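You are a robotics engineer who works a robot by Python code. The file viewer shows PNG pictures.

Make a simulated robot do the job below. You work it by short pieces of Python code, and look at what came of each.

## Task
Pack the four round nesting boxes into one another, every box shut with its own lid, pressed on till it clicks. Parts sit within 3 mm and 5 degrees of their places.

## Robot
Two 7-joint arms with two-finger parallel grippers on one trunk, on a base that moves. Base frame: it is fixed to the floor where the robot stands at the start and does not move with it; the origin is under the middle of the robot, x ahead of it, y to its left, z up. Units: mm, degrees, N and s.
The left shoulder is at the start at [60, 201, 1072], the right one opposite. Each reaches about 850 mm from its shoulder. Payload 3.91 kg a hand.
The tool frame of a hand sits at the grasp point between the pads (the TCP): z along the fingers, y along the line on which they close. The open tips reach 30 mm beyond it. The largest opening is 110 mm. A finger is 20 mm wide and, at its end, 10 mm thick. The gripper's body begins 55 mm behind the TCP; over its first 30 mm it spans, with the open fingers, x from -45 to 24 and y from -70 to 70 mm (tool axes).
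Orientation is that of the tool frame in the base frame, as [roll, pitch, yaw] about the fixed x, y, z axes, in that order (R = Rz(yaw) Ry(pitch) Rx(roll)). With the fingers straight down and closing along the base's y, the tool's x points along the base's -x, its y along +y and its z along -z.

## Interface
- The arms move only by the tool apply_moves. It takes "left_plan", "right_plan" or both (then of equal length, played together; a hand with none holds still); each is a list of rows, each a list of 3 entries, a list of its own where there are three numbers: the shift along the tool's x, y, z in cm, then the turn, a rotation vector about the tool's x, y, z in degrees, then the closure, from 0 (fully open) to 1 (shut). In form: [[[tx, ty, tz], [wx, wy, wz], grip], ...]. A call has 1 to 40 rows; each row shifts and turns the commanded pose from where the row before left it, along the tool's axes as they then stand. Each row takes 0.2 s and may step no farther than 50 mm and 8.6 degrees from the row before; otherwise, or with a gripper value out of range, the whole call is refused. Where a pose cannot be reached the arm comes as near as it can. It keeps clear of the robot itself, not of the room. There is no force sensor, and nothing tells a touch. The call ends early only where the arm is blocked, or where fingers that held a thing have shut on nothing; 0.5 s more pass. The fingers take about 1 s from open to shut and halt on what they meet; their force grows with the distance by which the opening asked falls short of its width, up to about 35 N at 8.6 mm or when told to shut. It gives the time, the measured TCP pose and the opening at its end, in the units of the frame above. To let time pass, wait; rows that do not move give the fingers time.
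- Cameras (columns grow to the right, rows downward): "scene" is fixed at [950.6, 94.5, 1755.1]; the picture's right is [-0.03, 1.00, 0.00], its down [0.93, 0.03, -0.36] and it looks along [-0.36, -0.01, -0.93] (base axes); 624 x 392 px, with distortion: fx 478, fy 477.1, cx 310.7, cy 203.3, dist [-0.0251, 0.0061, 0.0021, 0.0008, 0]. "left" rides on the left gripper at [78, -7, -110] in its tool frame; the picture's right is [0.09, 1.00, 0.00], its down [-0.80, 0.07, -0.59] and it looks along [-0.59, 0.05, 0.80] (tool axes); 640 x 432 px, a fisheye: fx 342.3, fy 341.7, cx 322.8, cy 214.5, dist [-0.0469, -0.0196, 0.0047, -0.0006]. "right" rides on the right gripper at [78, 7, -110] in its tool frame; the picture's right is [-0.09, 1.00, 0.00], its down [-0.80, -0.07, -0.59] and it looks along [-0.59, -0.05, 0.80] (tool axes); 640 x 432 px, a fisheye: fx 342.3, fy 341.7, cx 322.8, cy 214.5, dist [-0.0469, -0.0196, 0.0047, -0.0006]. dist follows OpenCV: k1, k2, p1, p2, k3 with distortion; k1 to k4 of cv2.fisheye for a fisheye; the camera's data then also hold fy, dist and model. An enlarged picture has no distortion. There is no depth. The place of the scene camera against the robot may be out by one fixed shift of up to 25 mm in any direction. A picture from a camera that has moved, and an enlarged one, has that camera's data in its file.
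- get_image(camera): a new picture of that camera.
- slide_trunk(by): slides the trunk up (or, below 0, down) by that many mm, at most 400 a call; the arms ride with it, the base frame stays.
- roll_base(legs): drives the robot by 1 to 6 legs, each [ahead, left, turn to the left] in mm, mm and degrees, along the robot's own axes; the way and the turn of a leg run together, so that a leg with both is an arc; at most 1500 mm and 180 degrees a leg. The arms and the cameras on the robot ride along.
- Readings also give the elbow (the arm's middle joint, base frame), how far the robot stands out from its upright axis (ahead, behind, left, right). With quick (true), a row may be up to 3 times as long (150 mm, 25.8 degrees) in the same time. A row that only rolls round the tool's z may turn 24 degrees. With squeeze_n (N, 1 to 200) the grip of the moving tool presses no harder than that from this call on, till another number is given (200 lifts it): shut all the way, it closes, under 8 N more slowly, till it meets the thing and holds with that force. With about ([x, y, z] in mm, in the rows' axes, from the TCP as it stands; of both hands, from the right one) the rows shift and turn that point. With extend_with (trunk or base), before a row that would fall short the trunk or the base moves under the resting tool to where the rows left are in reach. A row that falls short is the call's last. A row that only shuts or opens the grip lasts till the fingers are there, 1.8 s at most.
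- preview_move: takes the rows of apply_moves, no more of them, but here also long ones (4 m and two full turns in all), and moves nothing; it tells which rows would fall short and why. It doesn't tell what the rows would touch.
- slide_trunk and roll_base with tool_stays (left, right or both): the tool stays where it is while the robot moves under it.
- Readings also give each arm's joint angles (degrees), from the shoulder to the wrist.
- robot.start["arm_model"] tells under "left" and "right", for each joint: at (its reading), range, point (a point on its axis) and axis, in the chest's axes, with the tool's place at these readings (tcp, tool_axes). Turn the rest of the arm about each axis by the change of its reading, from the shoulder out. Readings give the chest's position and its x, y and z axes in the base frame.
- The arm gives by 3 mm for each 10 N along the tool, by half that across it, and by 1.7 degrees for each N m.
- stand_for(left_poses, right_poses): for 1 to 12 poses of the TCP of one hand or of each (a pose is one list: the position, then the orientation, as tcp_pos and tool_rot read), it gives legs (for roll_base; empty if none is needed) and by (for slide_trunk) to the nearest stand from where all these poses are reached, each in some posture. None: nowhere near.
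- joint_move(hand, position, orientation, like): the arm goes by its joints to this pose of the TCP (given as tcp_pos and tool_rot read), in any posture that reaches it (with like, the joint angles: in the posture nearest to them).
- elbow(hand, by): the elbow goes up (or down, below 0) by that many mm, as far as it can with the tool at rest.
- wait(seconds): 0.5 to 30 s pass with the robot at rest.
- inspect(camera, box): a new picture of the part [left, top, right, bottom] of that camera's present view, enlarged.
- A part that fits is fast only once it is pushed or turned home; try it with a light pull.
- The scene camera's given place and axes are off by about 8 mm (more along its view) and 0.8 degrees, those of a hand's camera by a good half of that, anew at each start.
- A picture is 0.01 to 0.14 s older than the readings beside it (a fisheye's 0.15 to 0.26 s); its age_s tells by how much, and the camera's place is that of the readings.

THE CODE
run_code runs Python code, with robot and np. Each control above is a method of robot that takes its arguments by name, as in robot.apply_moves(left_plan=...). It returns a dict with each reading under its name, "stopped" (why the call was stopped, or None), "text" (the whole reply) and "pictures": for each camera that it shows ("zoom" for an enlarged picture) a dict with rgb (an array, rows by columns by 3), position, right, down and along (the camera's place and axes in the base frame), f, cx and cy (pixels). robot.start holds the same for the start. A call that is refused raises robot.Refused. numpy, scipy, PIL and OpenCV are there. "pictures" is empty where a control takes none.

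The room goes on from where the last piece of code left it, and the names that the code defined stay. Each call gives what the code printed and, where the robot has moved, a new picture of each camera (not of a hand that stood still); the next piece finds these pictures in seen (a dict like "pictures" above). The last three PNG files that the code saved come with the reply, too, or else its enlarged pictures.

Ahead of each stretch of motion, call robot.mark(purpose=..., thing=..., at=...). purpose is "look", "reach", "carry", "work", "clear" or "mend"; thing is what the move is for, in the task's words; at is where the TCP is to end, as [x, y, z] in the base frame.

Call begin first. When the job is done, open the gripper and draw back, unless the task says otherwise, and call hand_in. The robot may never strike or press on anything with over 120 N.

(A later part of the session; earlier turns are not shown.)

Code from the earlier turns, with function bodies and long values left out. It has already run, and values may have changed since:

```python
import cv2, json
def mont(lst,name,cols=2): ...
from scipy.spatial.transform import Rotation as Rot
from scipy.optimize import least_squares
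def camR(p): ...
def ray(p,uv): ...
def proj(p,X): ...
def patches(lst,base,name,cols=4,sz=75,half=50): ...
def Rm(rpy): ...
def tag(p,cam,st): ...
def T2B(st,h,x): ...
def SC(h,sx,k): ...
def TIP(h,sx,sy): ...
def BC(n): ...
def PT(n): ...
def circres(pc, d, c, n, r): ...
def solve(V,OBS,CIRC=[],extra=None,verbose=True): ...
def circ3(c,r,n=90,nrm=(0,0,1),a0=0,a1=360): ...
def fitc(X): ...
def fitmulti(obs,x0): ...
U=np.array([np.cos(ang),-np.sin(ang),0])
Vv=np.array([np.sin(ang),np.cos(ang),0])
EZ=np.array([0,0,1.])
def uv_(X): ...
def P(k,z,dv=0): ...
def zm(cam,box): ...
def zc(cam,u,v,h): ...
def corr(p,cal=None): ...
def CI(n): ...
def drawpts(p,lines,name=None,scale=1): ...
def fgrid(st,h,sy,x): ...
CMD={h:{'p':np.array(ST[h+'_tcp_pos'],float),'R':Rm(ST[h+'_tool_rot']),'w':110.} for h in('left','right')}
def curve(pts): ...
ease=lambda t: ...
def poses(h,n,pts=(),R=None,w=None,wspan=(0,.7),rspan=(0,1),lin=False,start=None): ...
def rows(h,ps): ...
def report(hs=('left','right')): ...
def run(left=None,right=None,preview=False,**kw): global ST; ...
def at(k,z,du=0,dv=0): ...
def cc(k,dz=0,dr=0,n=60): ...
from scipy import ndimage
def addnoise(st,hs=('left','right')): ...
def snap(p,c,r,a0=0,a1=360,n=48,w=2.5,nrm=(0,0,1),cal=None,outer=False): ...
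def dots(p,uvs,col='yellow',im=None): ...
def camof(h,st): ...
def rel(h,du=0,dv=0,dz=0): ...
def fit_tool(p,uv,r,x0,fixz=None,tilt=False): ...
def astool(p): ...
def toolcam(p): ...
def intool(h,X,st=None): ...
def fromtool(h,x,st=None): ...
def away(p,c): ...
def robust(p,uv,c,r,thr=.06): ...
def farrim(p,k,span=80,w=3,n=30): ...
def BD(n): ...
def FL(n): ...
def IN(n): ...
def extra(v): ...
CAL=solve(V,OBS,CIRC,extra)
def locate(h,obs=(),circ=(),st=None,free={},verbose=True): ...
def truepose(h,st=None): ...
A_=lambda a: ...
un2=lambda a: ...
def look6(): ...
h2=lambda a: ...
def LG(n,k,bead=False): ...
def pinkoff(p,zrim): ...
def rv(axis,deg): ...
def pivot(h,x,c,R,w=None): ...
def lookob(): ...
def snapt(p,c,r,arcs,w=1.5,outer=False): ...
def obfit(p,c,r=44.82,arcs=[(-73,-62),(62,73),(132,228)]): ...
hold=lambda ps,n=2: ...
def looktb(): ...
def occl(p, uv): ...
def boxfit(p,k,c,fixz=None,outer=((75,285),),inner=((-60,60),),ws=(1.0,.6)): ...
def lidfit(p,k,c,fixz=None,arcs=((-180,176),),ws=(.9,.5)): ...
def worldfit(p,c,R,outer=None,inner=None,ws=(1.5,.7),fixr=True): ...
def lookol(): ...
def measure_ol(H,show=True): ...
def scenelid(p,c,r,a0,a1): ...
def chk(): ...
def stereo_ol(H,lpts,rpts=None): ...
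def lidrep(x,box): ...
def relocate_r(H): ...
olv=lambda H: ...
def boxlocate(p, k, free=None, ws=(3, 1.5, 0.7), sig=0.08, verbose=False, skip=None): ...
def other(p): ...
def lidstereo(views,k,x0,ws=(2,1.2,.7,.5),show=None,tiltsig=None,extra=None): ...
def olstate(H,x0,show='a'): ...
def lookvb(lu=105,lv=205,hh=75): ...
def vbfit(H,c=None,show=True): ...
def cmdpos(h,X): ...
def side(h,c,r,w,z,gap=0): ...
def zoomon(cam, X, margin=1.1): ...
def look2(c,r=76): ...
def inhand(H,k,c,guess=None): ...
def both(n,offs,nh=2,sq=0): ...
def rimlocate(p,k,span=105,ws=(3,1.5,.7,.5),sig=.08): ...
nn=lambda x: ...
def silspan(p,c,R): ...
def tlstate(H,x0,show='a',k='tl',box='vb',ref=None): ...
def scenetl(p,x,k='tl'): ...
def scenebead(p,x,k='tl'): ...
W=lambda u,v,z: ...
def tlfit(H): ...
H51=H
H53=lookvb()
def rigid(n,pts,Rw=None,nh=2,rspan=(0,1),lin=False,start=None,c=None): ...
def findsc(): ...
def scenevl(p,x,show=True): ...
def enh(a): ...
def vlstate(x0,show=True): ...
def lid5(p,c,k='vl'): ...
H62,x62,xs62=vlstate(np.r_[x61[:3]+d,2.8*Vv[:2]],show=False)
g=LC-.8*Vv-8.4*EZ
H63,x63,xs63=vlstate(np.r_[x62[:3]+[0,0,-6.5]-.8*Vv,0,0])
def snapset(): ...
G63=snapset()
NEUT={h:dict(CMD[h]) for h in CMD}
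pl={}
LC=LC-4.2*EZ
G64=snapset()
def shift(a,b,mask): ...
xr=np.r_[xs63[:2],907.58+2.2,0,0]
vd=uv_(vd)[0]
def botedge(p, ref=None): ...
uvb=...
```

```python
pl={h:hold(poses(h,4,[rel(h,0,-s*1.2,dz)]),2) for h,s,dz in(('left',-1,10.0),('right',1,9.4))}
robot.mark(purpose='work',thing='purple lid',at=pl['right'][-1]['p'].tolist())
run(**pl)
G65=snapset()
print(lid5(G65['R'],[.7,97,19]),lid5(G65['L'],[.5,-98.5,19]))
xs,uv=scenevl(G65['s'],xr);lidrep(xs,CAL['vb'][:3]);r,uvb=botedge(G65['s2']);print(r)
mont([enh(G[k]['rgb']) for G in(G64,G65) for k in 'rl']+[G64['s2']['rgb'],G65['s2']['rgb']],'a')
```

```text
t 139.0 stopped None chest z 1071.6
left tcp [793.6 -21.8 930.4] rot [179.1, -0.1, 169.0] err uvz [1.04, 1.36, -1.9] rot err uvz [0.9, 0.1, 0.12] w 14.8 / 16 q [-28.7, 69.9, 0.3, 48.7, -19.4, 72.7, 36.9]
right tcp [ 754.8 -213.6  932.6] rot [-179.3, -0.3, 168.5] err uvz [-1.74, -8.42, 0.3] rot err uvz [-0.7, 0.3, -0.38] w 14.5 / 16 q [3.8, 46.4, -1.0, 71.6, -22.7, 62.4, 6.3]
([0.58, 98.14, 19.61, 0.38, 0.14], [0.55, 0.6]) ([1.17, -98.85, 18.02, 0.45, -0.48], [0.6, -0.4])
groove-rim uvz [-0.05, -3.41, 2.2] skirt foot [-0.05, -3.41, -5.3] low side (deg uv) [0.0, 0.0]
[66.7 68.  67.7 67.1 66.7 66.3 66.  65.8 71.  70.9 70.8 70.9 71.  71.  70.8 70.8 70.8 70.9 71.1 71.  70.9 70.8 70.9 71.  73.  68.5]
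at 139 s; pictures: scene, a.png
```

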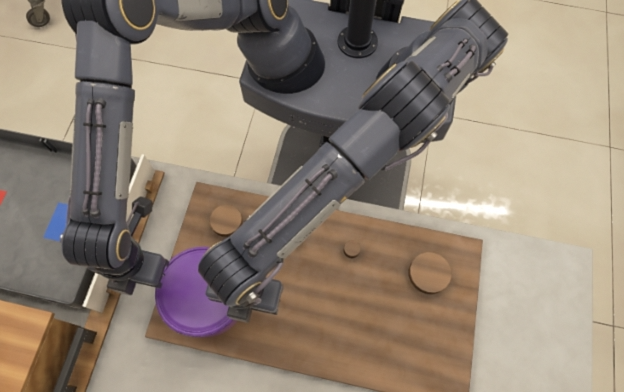

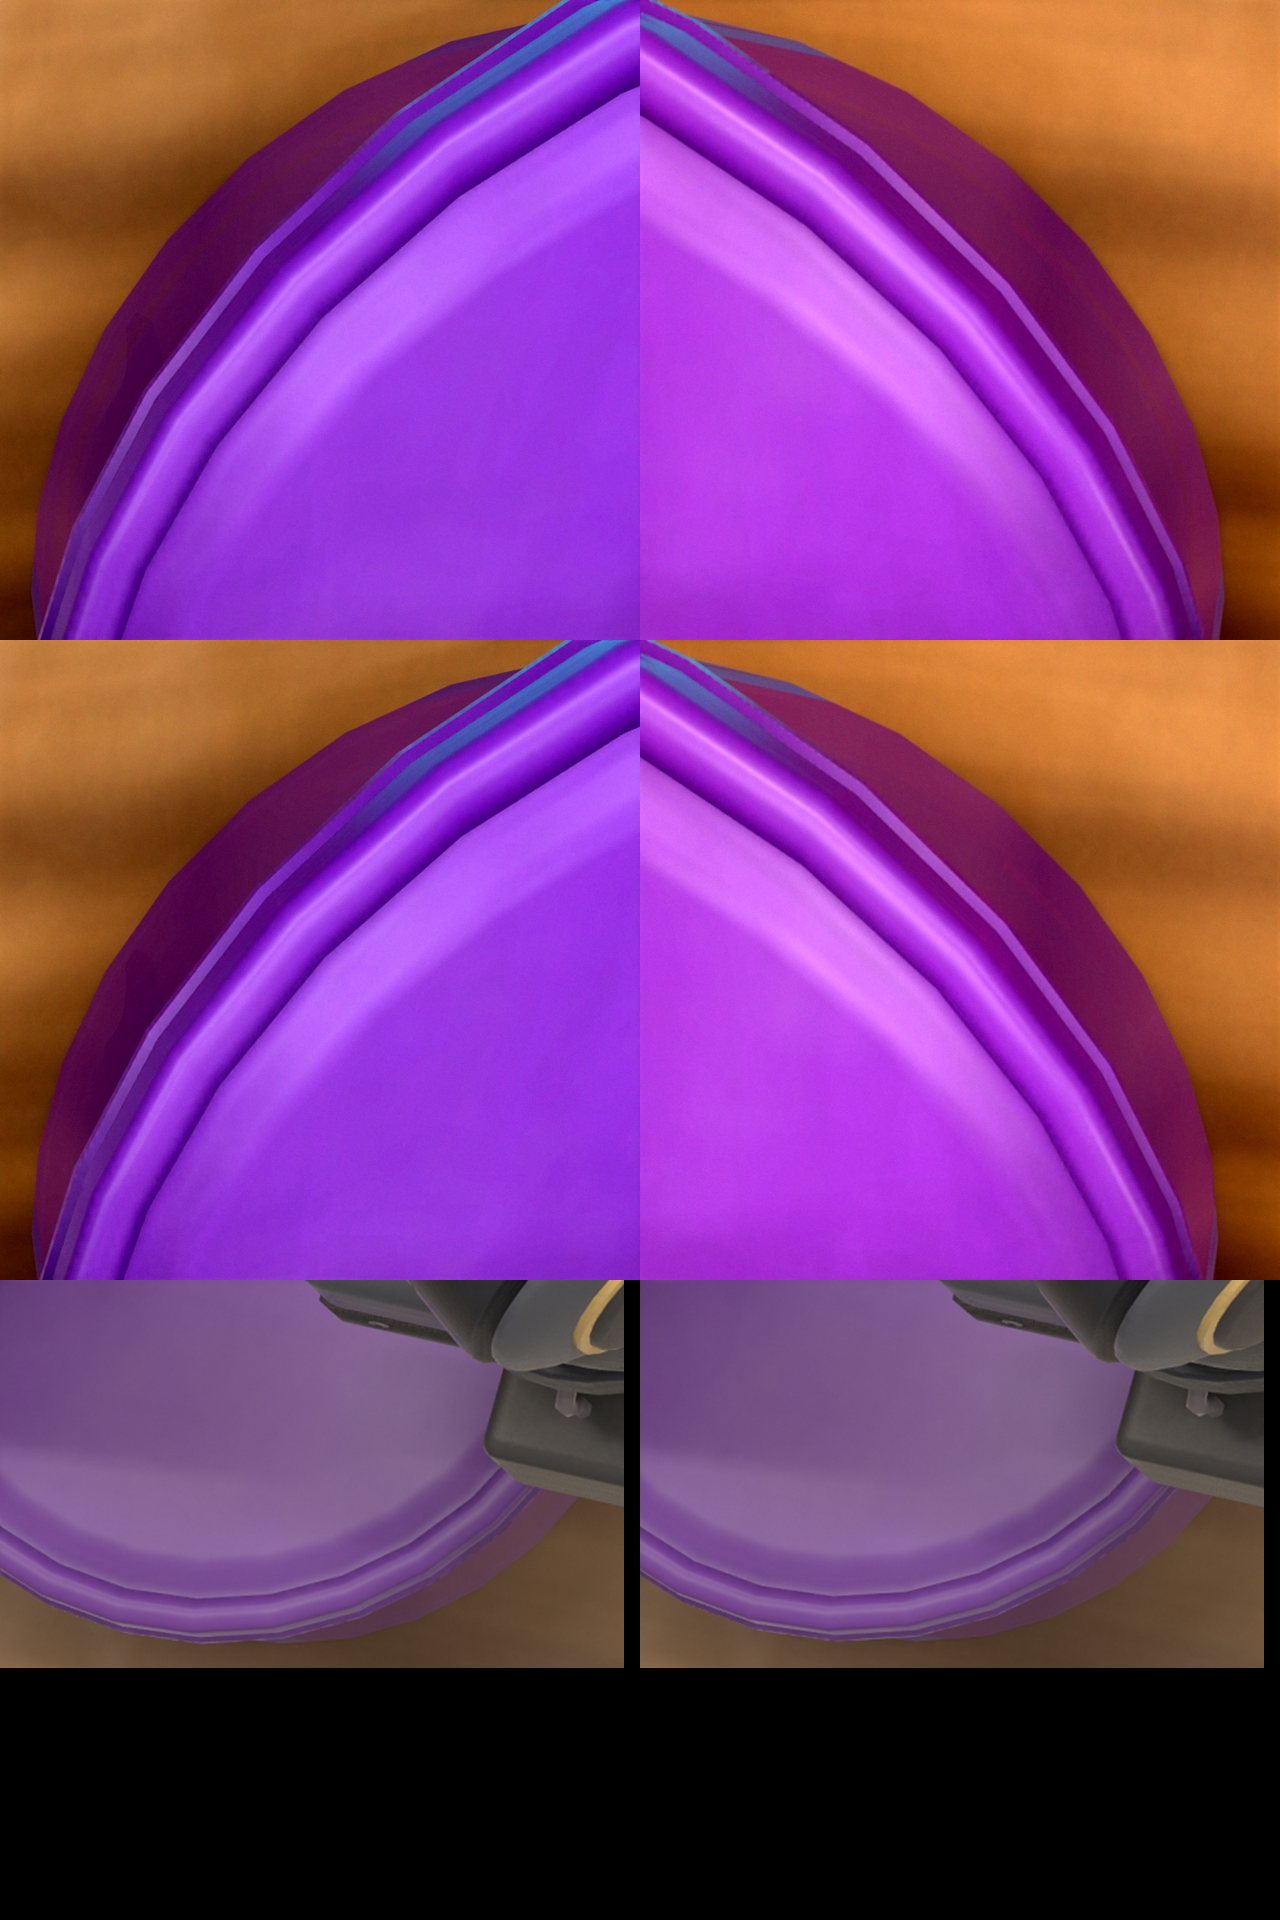

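```python
def plane_motion(pa,pb):
    qa=corr(pa);Ra=camR(qa)
    def prep(p):
        g=np.log(p['rgb'].astype(float).sum(2)+10);r=p['rgb'].astype(float)
        wood=(r[...,0]>r[...,1]*1.15)&(r[...,1]>r[...,2]*1.15);wood=ndimage.binary_erosion(wood,iterations=8)
        wf=wood.astype(float);f=lambda s:ndimage.gaussian_filter(g*wf,s)/(ndimage.gaussian_filter(wf,s)+1e-6)
        return f(2.5)-f(14),ndimage.binary_erosion(wood,iterations=14)
    A,ma=prep(pa);B,mb=prep(pb);yy,xx=np.nonzero((ma&mb)[::3,::3]);uv=np.c_[xx,yy]*3.
    d=ray(qa,uv);X=qa['position']+d*((828.3-qa['position'][2])/d[:,2])[:,None]
    T=uv_(X);ok=(T[:,0]>680);uv,X=uv[ok],X[ok]
    a=ndimage.map_coordinates(A,[uv[:,1],uv[:,0]],order=1)
    def res(x):
        Q=Rot.from_rotvec(np.radians(x[3:])).as_matrix();Xc=(X-qa['position']-x[:3])@Q+qa['position'];u=proj(qa,Xc)
        return ndimage.map_coordinates(B,[u[:,1],u[:,0]],order=1)-a
    s=least_squares(res,np.zeros(6)+.01,diff_step=None,x_scale=[1,1,1,.2,.2,.2],loss='soft_l1',f_scale=.003);return np.round(s.x,2).tolist(),len(a),round(float(s.fun.std()/a.std()),2)
for k in 'RL': print(k,'press',plane_motion(G63[k],G64[k]),'pull',plane_motion(G64[k],G65[k]))
mont([G[k]['rgb'] for G in(G64,G65) for k in 'RL'],'a')
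```

```text
R press ([0.78, 0.44, -2.39, -0.05, 0.11, -0.03], 5137, 0.06) pull ([0.57, -0.18, 2.54, -0.1, 0.23, 0.02], 5145, 0.07)
L press ([0.12, -0.81, -1.27, 0.15, -0.11, 0.03], 3676, 0.05) pull ([0.79, -0.46, 1.88, 0.33, 0.17, 0.01], 3860, 0.06)
at 139 s; pictures: a.png
```

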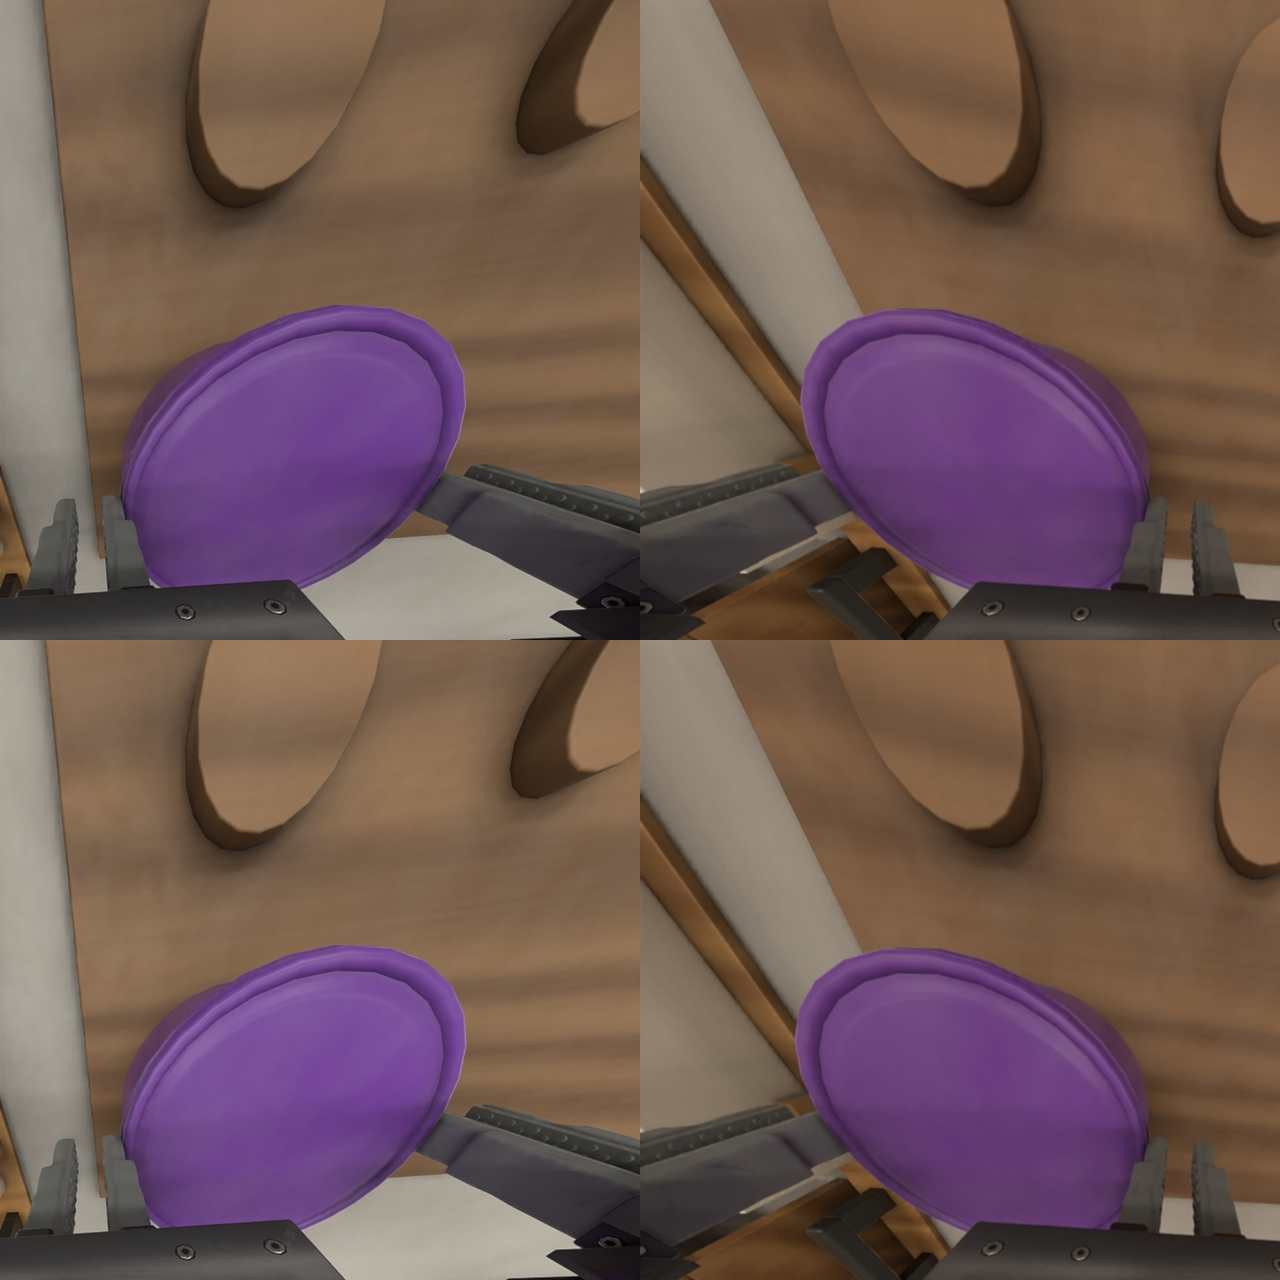

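```python
def footrel(p):
    h=p['cam'];q=toolcam(p);c=np.array([.7,98*(1 if h=='right' else -1),19.3]);a=np.degrees(np.arctan2(*(q['position']-c)[[1,0]]))
    out=[]
    for z,r,w in((c[2]+76,73.5,3.5),(c[2],CAL['vl'][3],1.5)):
        cc=np.r_[c[:2],z];uv=snapt(p,cc,r,((a-16,a+16),),w);d=ray(q,uv);X=q['position']+d*((z-q['position'][2])/d[:,2])[:,None]
        out.append((np.linalg.norm(X[:,:2]-c[:2],axis=1),uv))
    return out
for k in 'rl':
    for G in(G63,G64,G65):
        o=footrel(G[k]);print(k,round(o[0][0].mean(),2),round(o[1][0].mean(),2),'foot-lid',round(o[0][0].mean()-o[1][0].mean(),2),len(o[0][0]),len(o[1][0]),round(o[0][0].std(),2))
mont([dots(G65[k],np.r_[footrel(G65[k])[0][1],footrel(G65[k])[1][1]]) for k in 'rl'],'a')
```

```text
r 73.01 72.95 foot-lid 0.06 7 7 0.12
r 73.07 72.9 foot-lid 0.17 7 7 0.14
r 72.77 72.72 foot-lid 0.05 7 7 0.14
l 73.2 72.39 foot-lid 0.82 8 8 0.13
l 73.16 72.72 foot-lid 0.44 8 8 0.17
l 72.15 72.47 foot-lid -0.31 8 8 0.24
at 139 s; pictures: a.png
```

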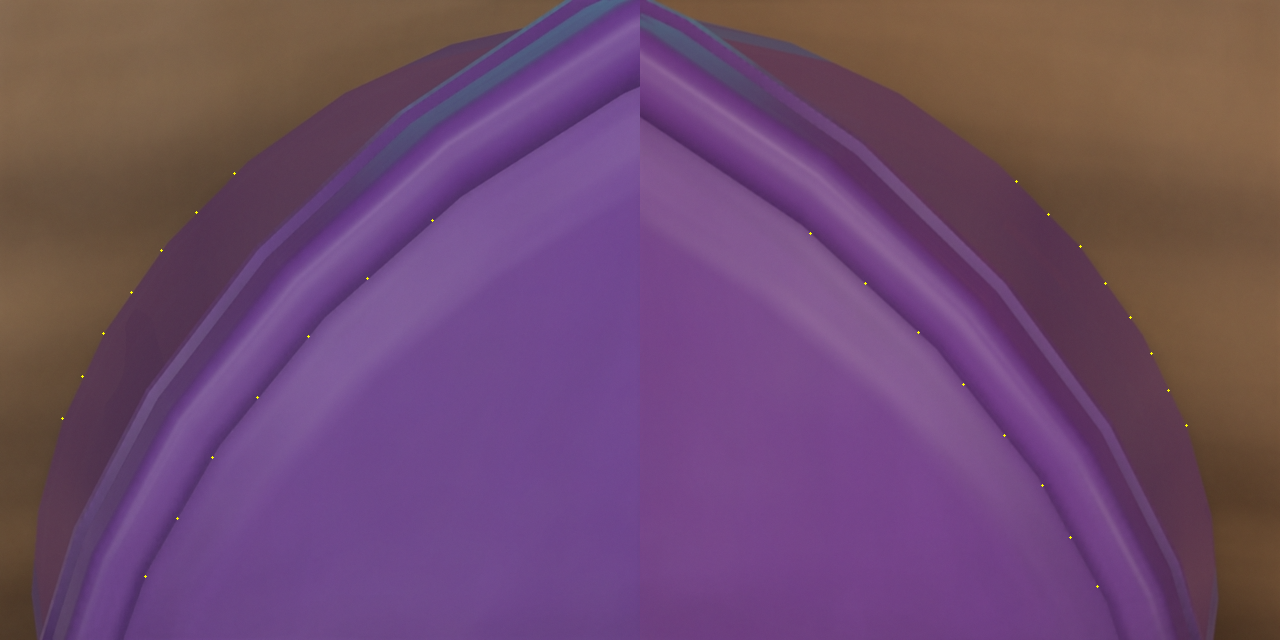

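```python
pl={h:hold(poses(h,2,[rel(h,0,0,dz)]),2) for h,dz in(('left',4.3),('right',4.0))}
robot.mark(purpose='work',thing='purple lid',at=pl['right'][-1]['p'].tolist())
run(**pl)
G66=snapset()
for k in 'RL': print(k,'pull',plane_motion(G65[k],G66[k]))
xs,uv=scenevl(G66['s'],xr-np.r_[2*Vv,0,0]);lidrep(xs,CAL['vb'][:3]);r,uvb=botedge(G66['s2']);print(r)
for k in 'rl':
    o=footrel(G66[k]);print(k,'foot-lid',round(o[0][0].mean()-o[1][0].mean(),2))
mont([enh(G[k]['rgb']) for G in(G64,G66) for k in 'rl'],'a')
```

```text
t 140.1 stopped None chest z 1071.7
left tcp [793.7 -21.  936.6] rot [179.2, -0.1, 168.9] err uvz [0.99, 2.17, 0.0] rot err uvz [0.8, 0.1, 0.02] w 15.2 / 16 q [-28.8, 69.4, 0.3, 48.9, -19.3, 73.0, 36.8]
right tcp [ 754.9 -214.   936.6] rot [-179.4, -0.3, 168.5] err uvz [-1.56, -8.79, 0.3] rot err uvz [-0.6, 0.3, -0.38] w 14.8 / 16 q [3.7, 46.1, -0.9, 71.4, -22.6, 62.9, 6.2]
R pull ([0.74, -0.54, 3.78, 0.16, 0.16, -0.0], 5088, 0.08)
L pull ([0.04, 1.15, 4.19, -0.16, 0.1, 0.01], 3709, 0.09)
groove-rim uvz [-0.25, -3.87, 2.2] skirt foot [-0.25, -3.87, -5.3] low side (deg uv) [0.0, 0.0]
[67.6 65.8 67.1 66.6 66.1 65.7 70.8 70.9 70.7 70.5 70.5 70.5 70.7 70.8 70.6 70.5 70.5 70.6 70.7 70.8 70.7 70.6 70.7 70.8 71.  65.7]
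r foot-lid -0.1
l foot-lid -0.11
at 140 s; pictures: scene, right, left, a.png
```

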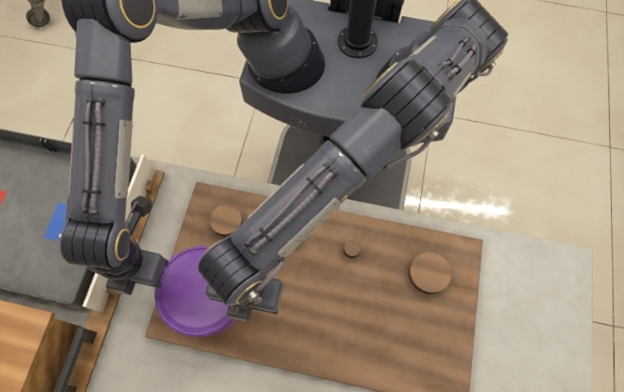

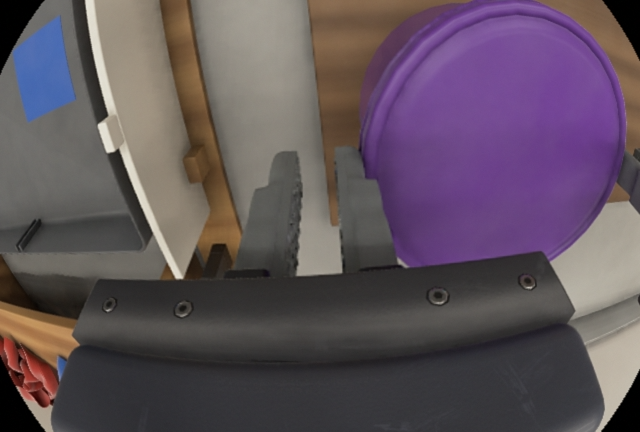

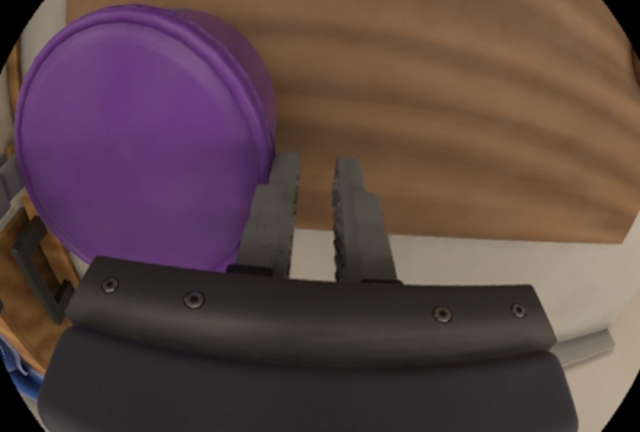

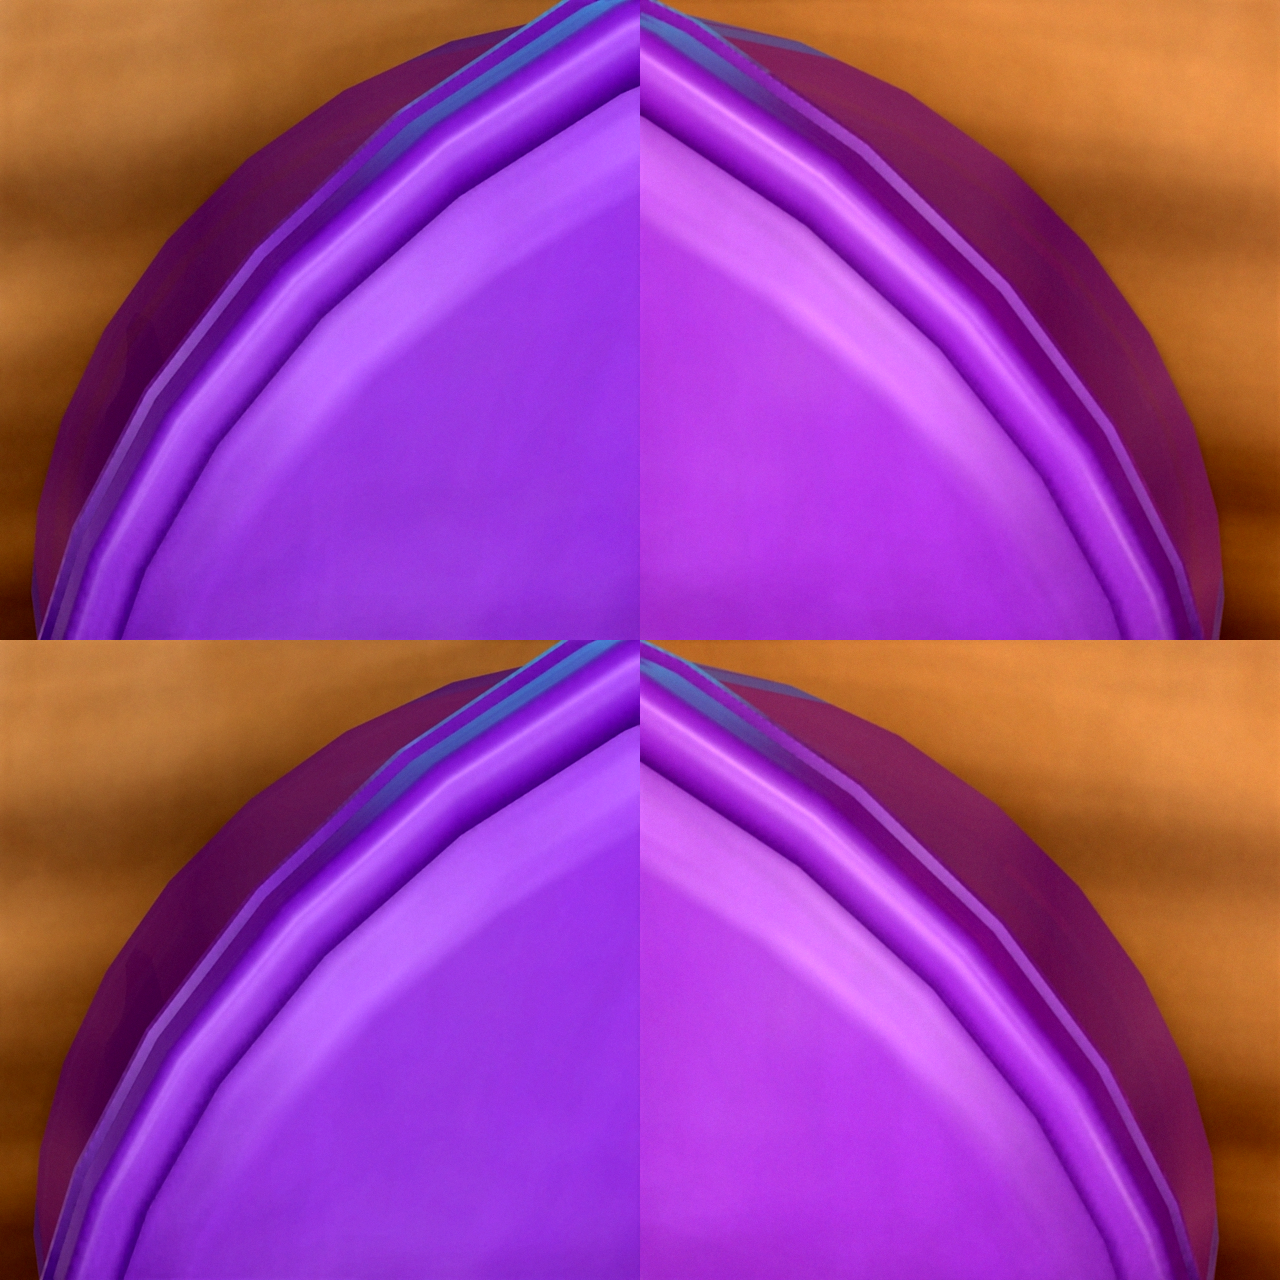

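```python
pl={h:hold(poses(h,4,[rel(h,0,1.3,-3),rel(h,0,1.5,-8.2)]),1) for h in('left','right')}
robot.mark(purpose='carry',thing='packed purple box',at=pl['right'][-1]['p'].tolist())
run(**pl)
G67=snapset()
dz=[plane_motion(G65[k],G67[k])[0][2] for k in 'RL'];print('height against first pull',dz)
if np.mean(dz)<-1.3:
    pl={}
    for h,s,g in(('left',1,W(725,215,1010)),('right',-1,W(735,-90,1010))):
        c0=CMD[h];a=[dict(c0,p=rel(h,0,s*x,z)) for x,z in((2,0),(5.5,.3),(10,1.5))]
        pl[h]=hold(a+poses(h,8,[rel(h,0,s*14,15),rel(h,-8,s*(18 if h=='right' else 26),45),g],w=110,wspan=(.55,1),start=a[-1]),1)
    for a,b in zip(pl['left'],pl['right']): print(uv_(a['p']),a['w'],uv_(b['p']),b['w'])
    robot.mark(purpose='clear',thing='packed purple box',at=pl['right'][-1]['p'].tolist())
    run(**pl)
    Hf=look2(CAL['vb'][:3]-[0,0,25],100);Hf['s']=zc('scene',202,296,56)
    mont([Hf[k]['rgb'] for k in 'rls'],'a')
```

```text
t 141.2 stopped None chest z 1071.8
left tcp [791.9 -20.  928.6] rot [179.1, -0.1, 169.0] err uvz [-0.97, 1.3, 0.2] rot err uvz [0.9, 0.1, 0.12] w 15.0 / 16 q [-28.5, 69.8, 0.2, 49.3, -19.4, 72.1, 36.8]
right tcp [ 754.9 -212.7  928.7] rot [-179.3, -0.3, 168.5] err uvz [-1.81, -9.02, 0.6] rot err uvz [-0.7, 0.3, -0.38] w 14.7 / 16 q [3.7, 46.8, -1.1, 71.5, -22.7, 62.0, 6.4]
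height against first pull [-2.89, -0.71]
[[781.9 133.8 928.4]] 16 [[783.6 -56.1 928.1]] 16
[[781.9 137.3 928.7]] 16 [[783.6 -59.6 928.4]] 16
[[781.9 141.8 929.9]] 16 [[783.6 -64.1 929.6]] 16
[[781.7 143.2 934.6]] 16 [[783.5 -65.2 933.3]] 16
[[780.2 147.7 947.7]] 16 [[782.5 -67.7 943.9]] 16
[[774.4 156.4 965.4]] 16 [[779.  -70.4 959.8]] 16
[[761.7 171.8 979.7]] 16 [[768.9 -74.9 975.6]] 16
[[747.9 188.1 992. ]] 110 [[756.5 -80.5 989.4]] 110
[[ 735.9  202.2 1001.6]] 110 [[ 745.3  -85.4 1000.4]] 110
[[ 727.9  211.7 1007.9]] 110 [[ 737.7  -88.8 1007.5]] 110
[[ 725.  215. 1010.]] 110 [[ 735.  -90. 1010.]] 110
[[ 725.  215. 1010.]] 110 [[ 735.  -90. 1010.]] 110
t 144.6 stopped None chest z 1071.7
left tcp [ 752.    70.9 1009.4] rot [179.9, 0.0, 169.0] err uvz [-0.79, -0.4, -0.6] rot err uvz [0.1, 0.0, 0.12] w 109.9 / 110 q [-26.9, 47.1, -0.2, 74.1, -19.0, 69.1, 35.7]
right tcp [ 705.  -231.9 1011.4] rot [179.8, 0.0, 168.7] err uvz [1.49, -1.58, 1.4] rot err uvz [0.2, -0.0, -0.18] w 109.8 / 110 q [4.9, 32.7, -0.5, 78.6, -21.1, 68.0, 2.3]
at 145 s; pictures: scene, right, left, a.png
```

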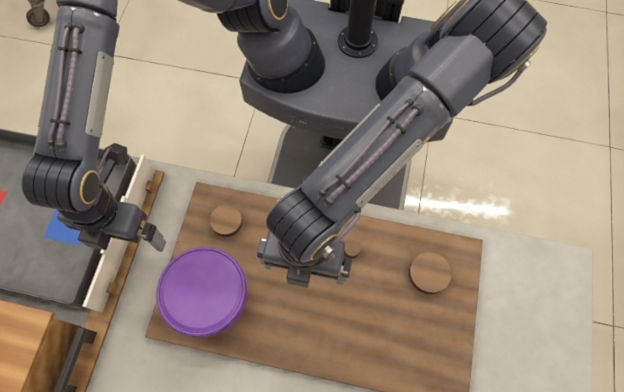

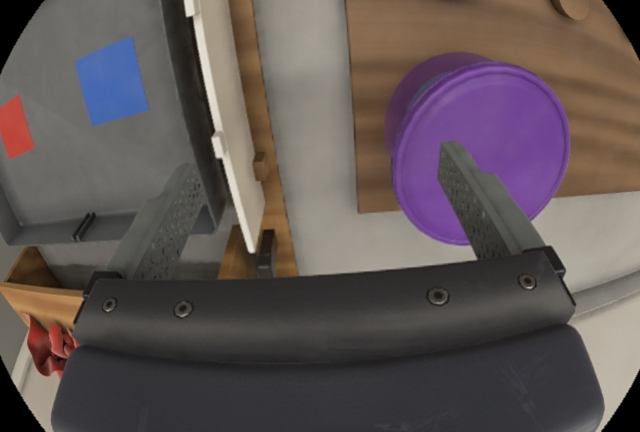

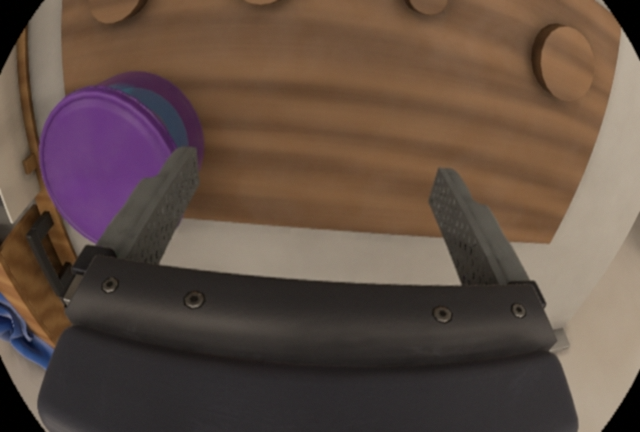

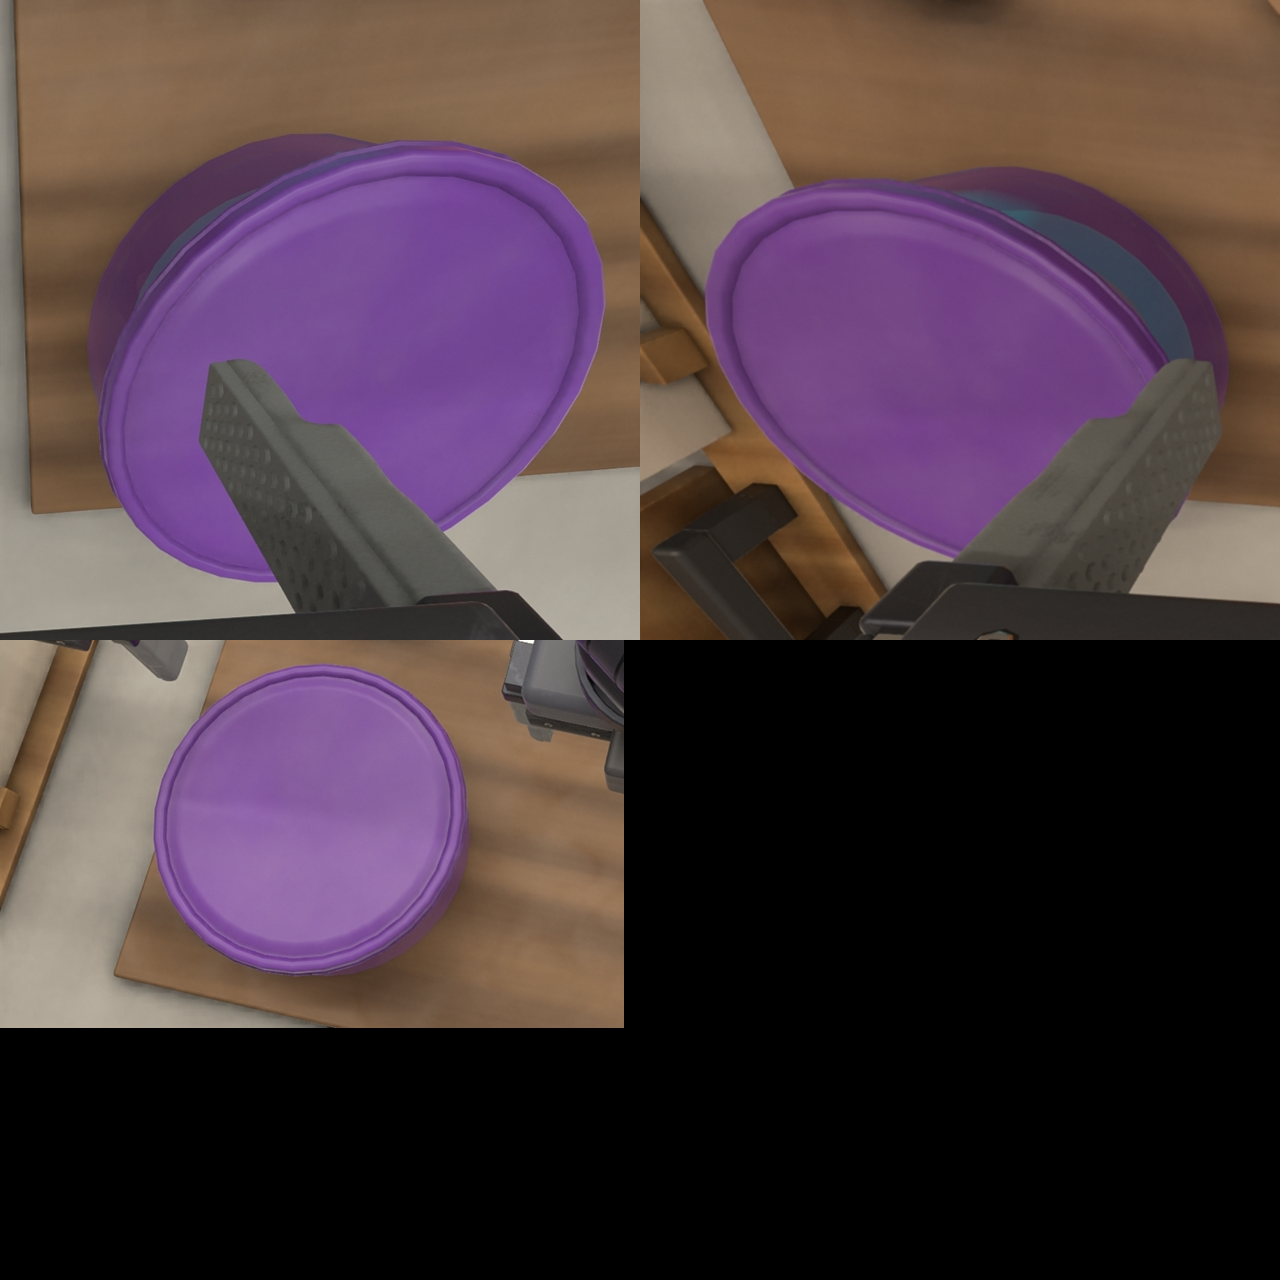

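```python
xf,uv=scenevl(Hf['s'],np.r_[CAL['vb'][:2],908.6,0,0]);lidrep(xf,CAL['vb'][:3])
x_,e=lidstereo([Hf['r'],Hf['l'],Hf['s']],'vl',xf,ws=(3,2,1.2,.6));lidrep(x_,CAL['vb'][:3])
def feet(p,c,sp):
    q=corr(p);a=away(p,c)+180;out=[];pts=[]
    for z,r in((832,73.2),(836.1,57.5)):
        cc=np.r_[c[:2],z];uv=snap(p,cc,r,a+sp[0],a+sp[1],16,4);uv=uv[~occl(p,uv)];d=ray(q,uv);X=q['position']+d*((z-q['position'][2])/d[:,2])[:,None]
        out.append(float(np.median(np.linalg.norm(X[:,:2]-cc[:2],axis=1))));pts.append(uv)
    print(p['cam'],np.round(out,2).tolist(),'gap',round(out[0]-out[1],2));return dots(p,np.concatenate(pts))
mont([feet(H53['l'],CAL['vb'][:3],(-12,25)) if False else feet(H51['l'],CAL['vb'][:3],(-12,25)),feet(Hf['l'],xf[:3],(-12,25)),feet(Hf['r'],xf[:3],(-18,18))],'a')
```

```text
groove-rim uvz [-0.18, -0.28, 1.02] skirt foot [-0.18, -0.28, -6.48] low side (deg uv) [0.0, 0.0]
groove-rim uvz [-1.31, 0.71, 2.95] skirt foot [-1.19, 0.84, -4.55] low side (deg uv) [-0.93, -1.01]
left [73.4, 57.9] gap 15.5
left [75.55, 61.0] gap 14.55
right [72.7, 56.55] gap 16.15
at 145 s; pictures: a.png
```

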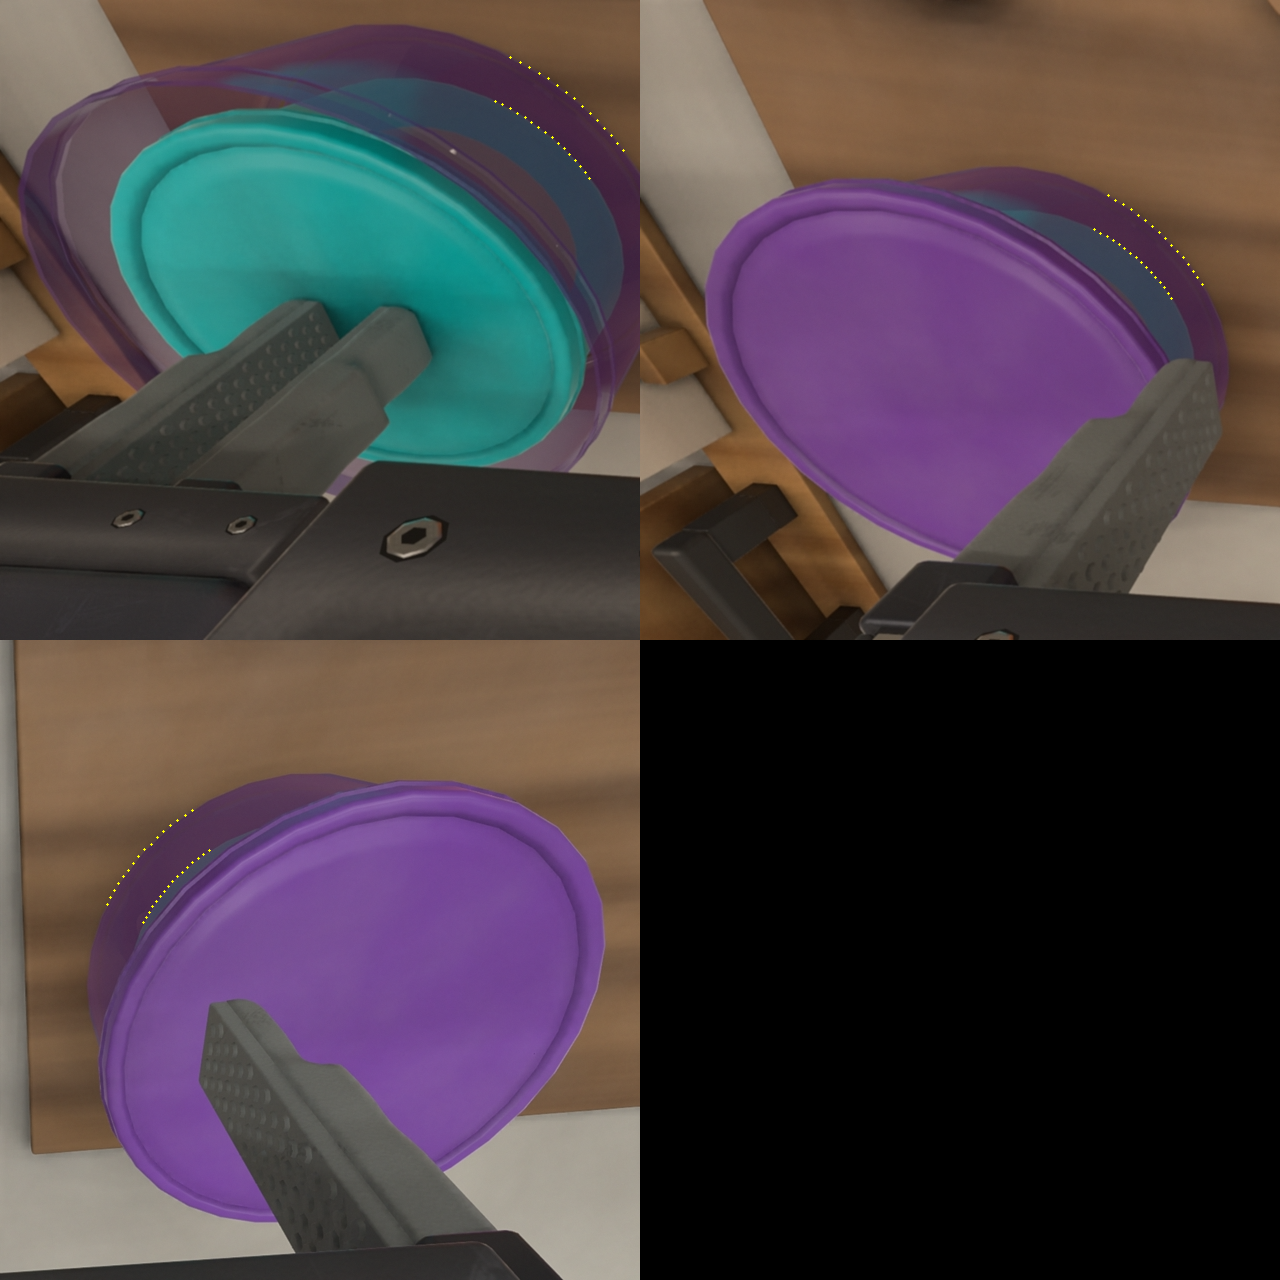

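Request:
hand_in()

```text
Handed in.
```

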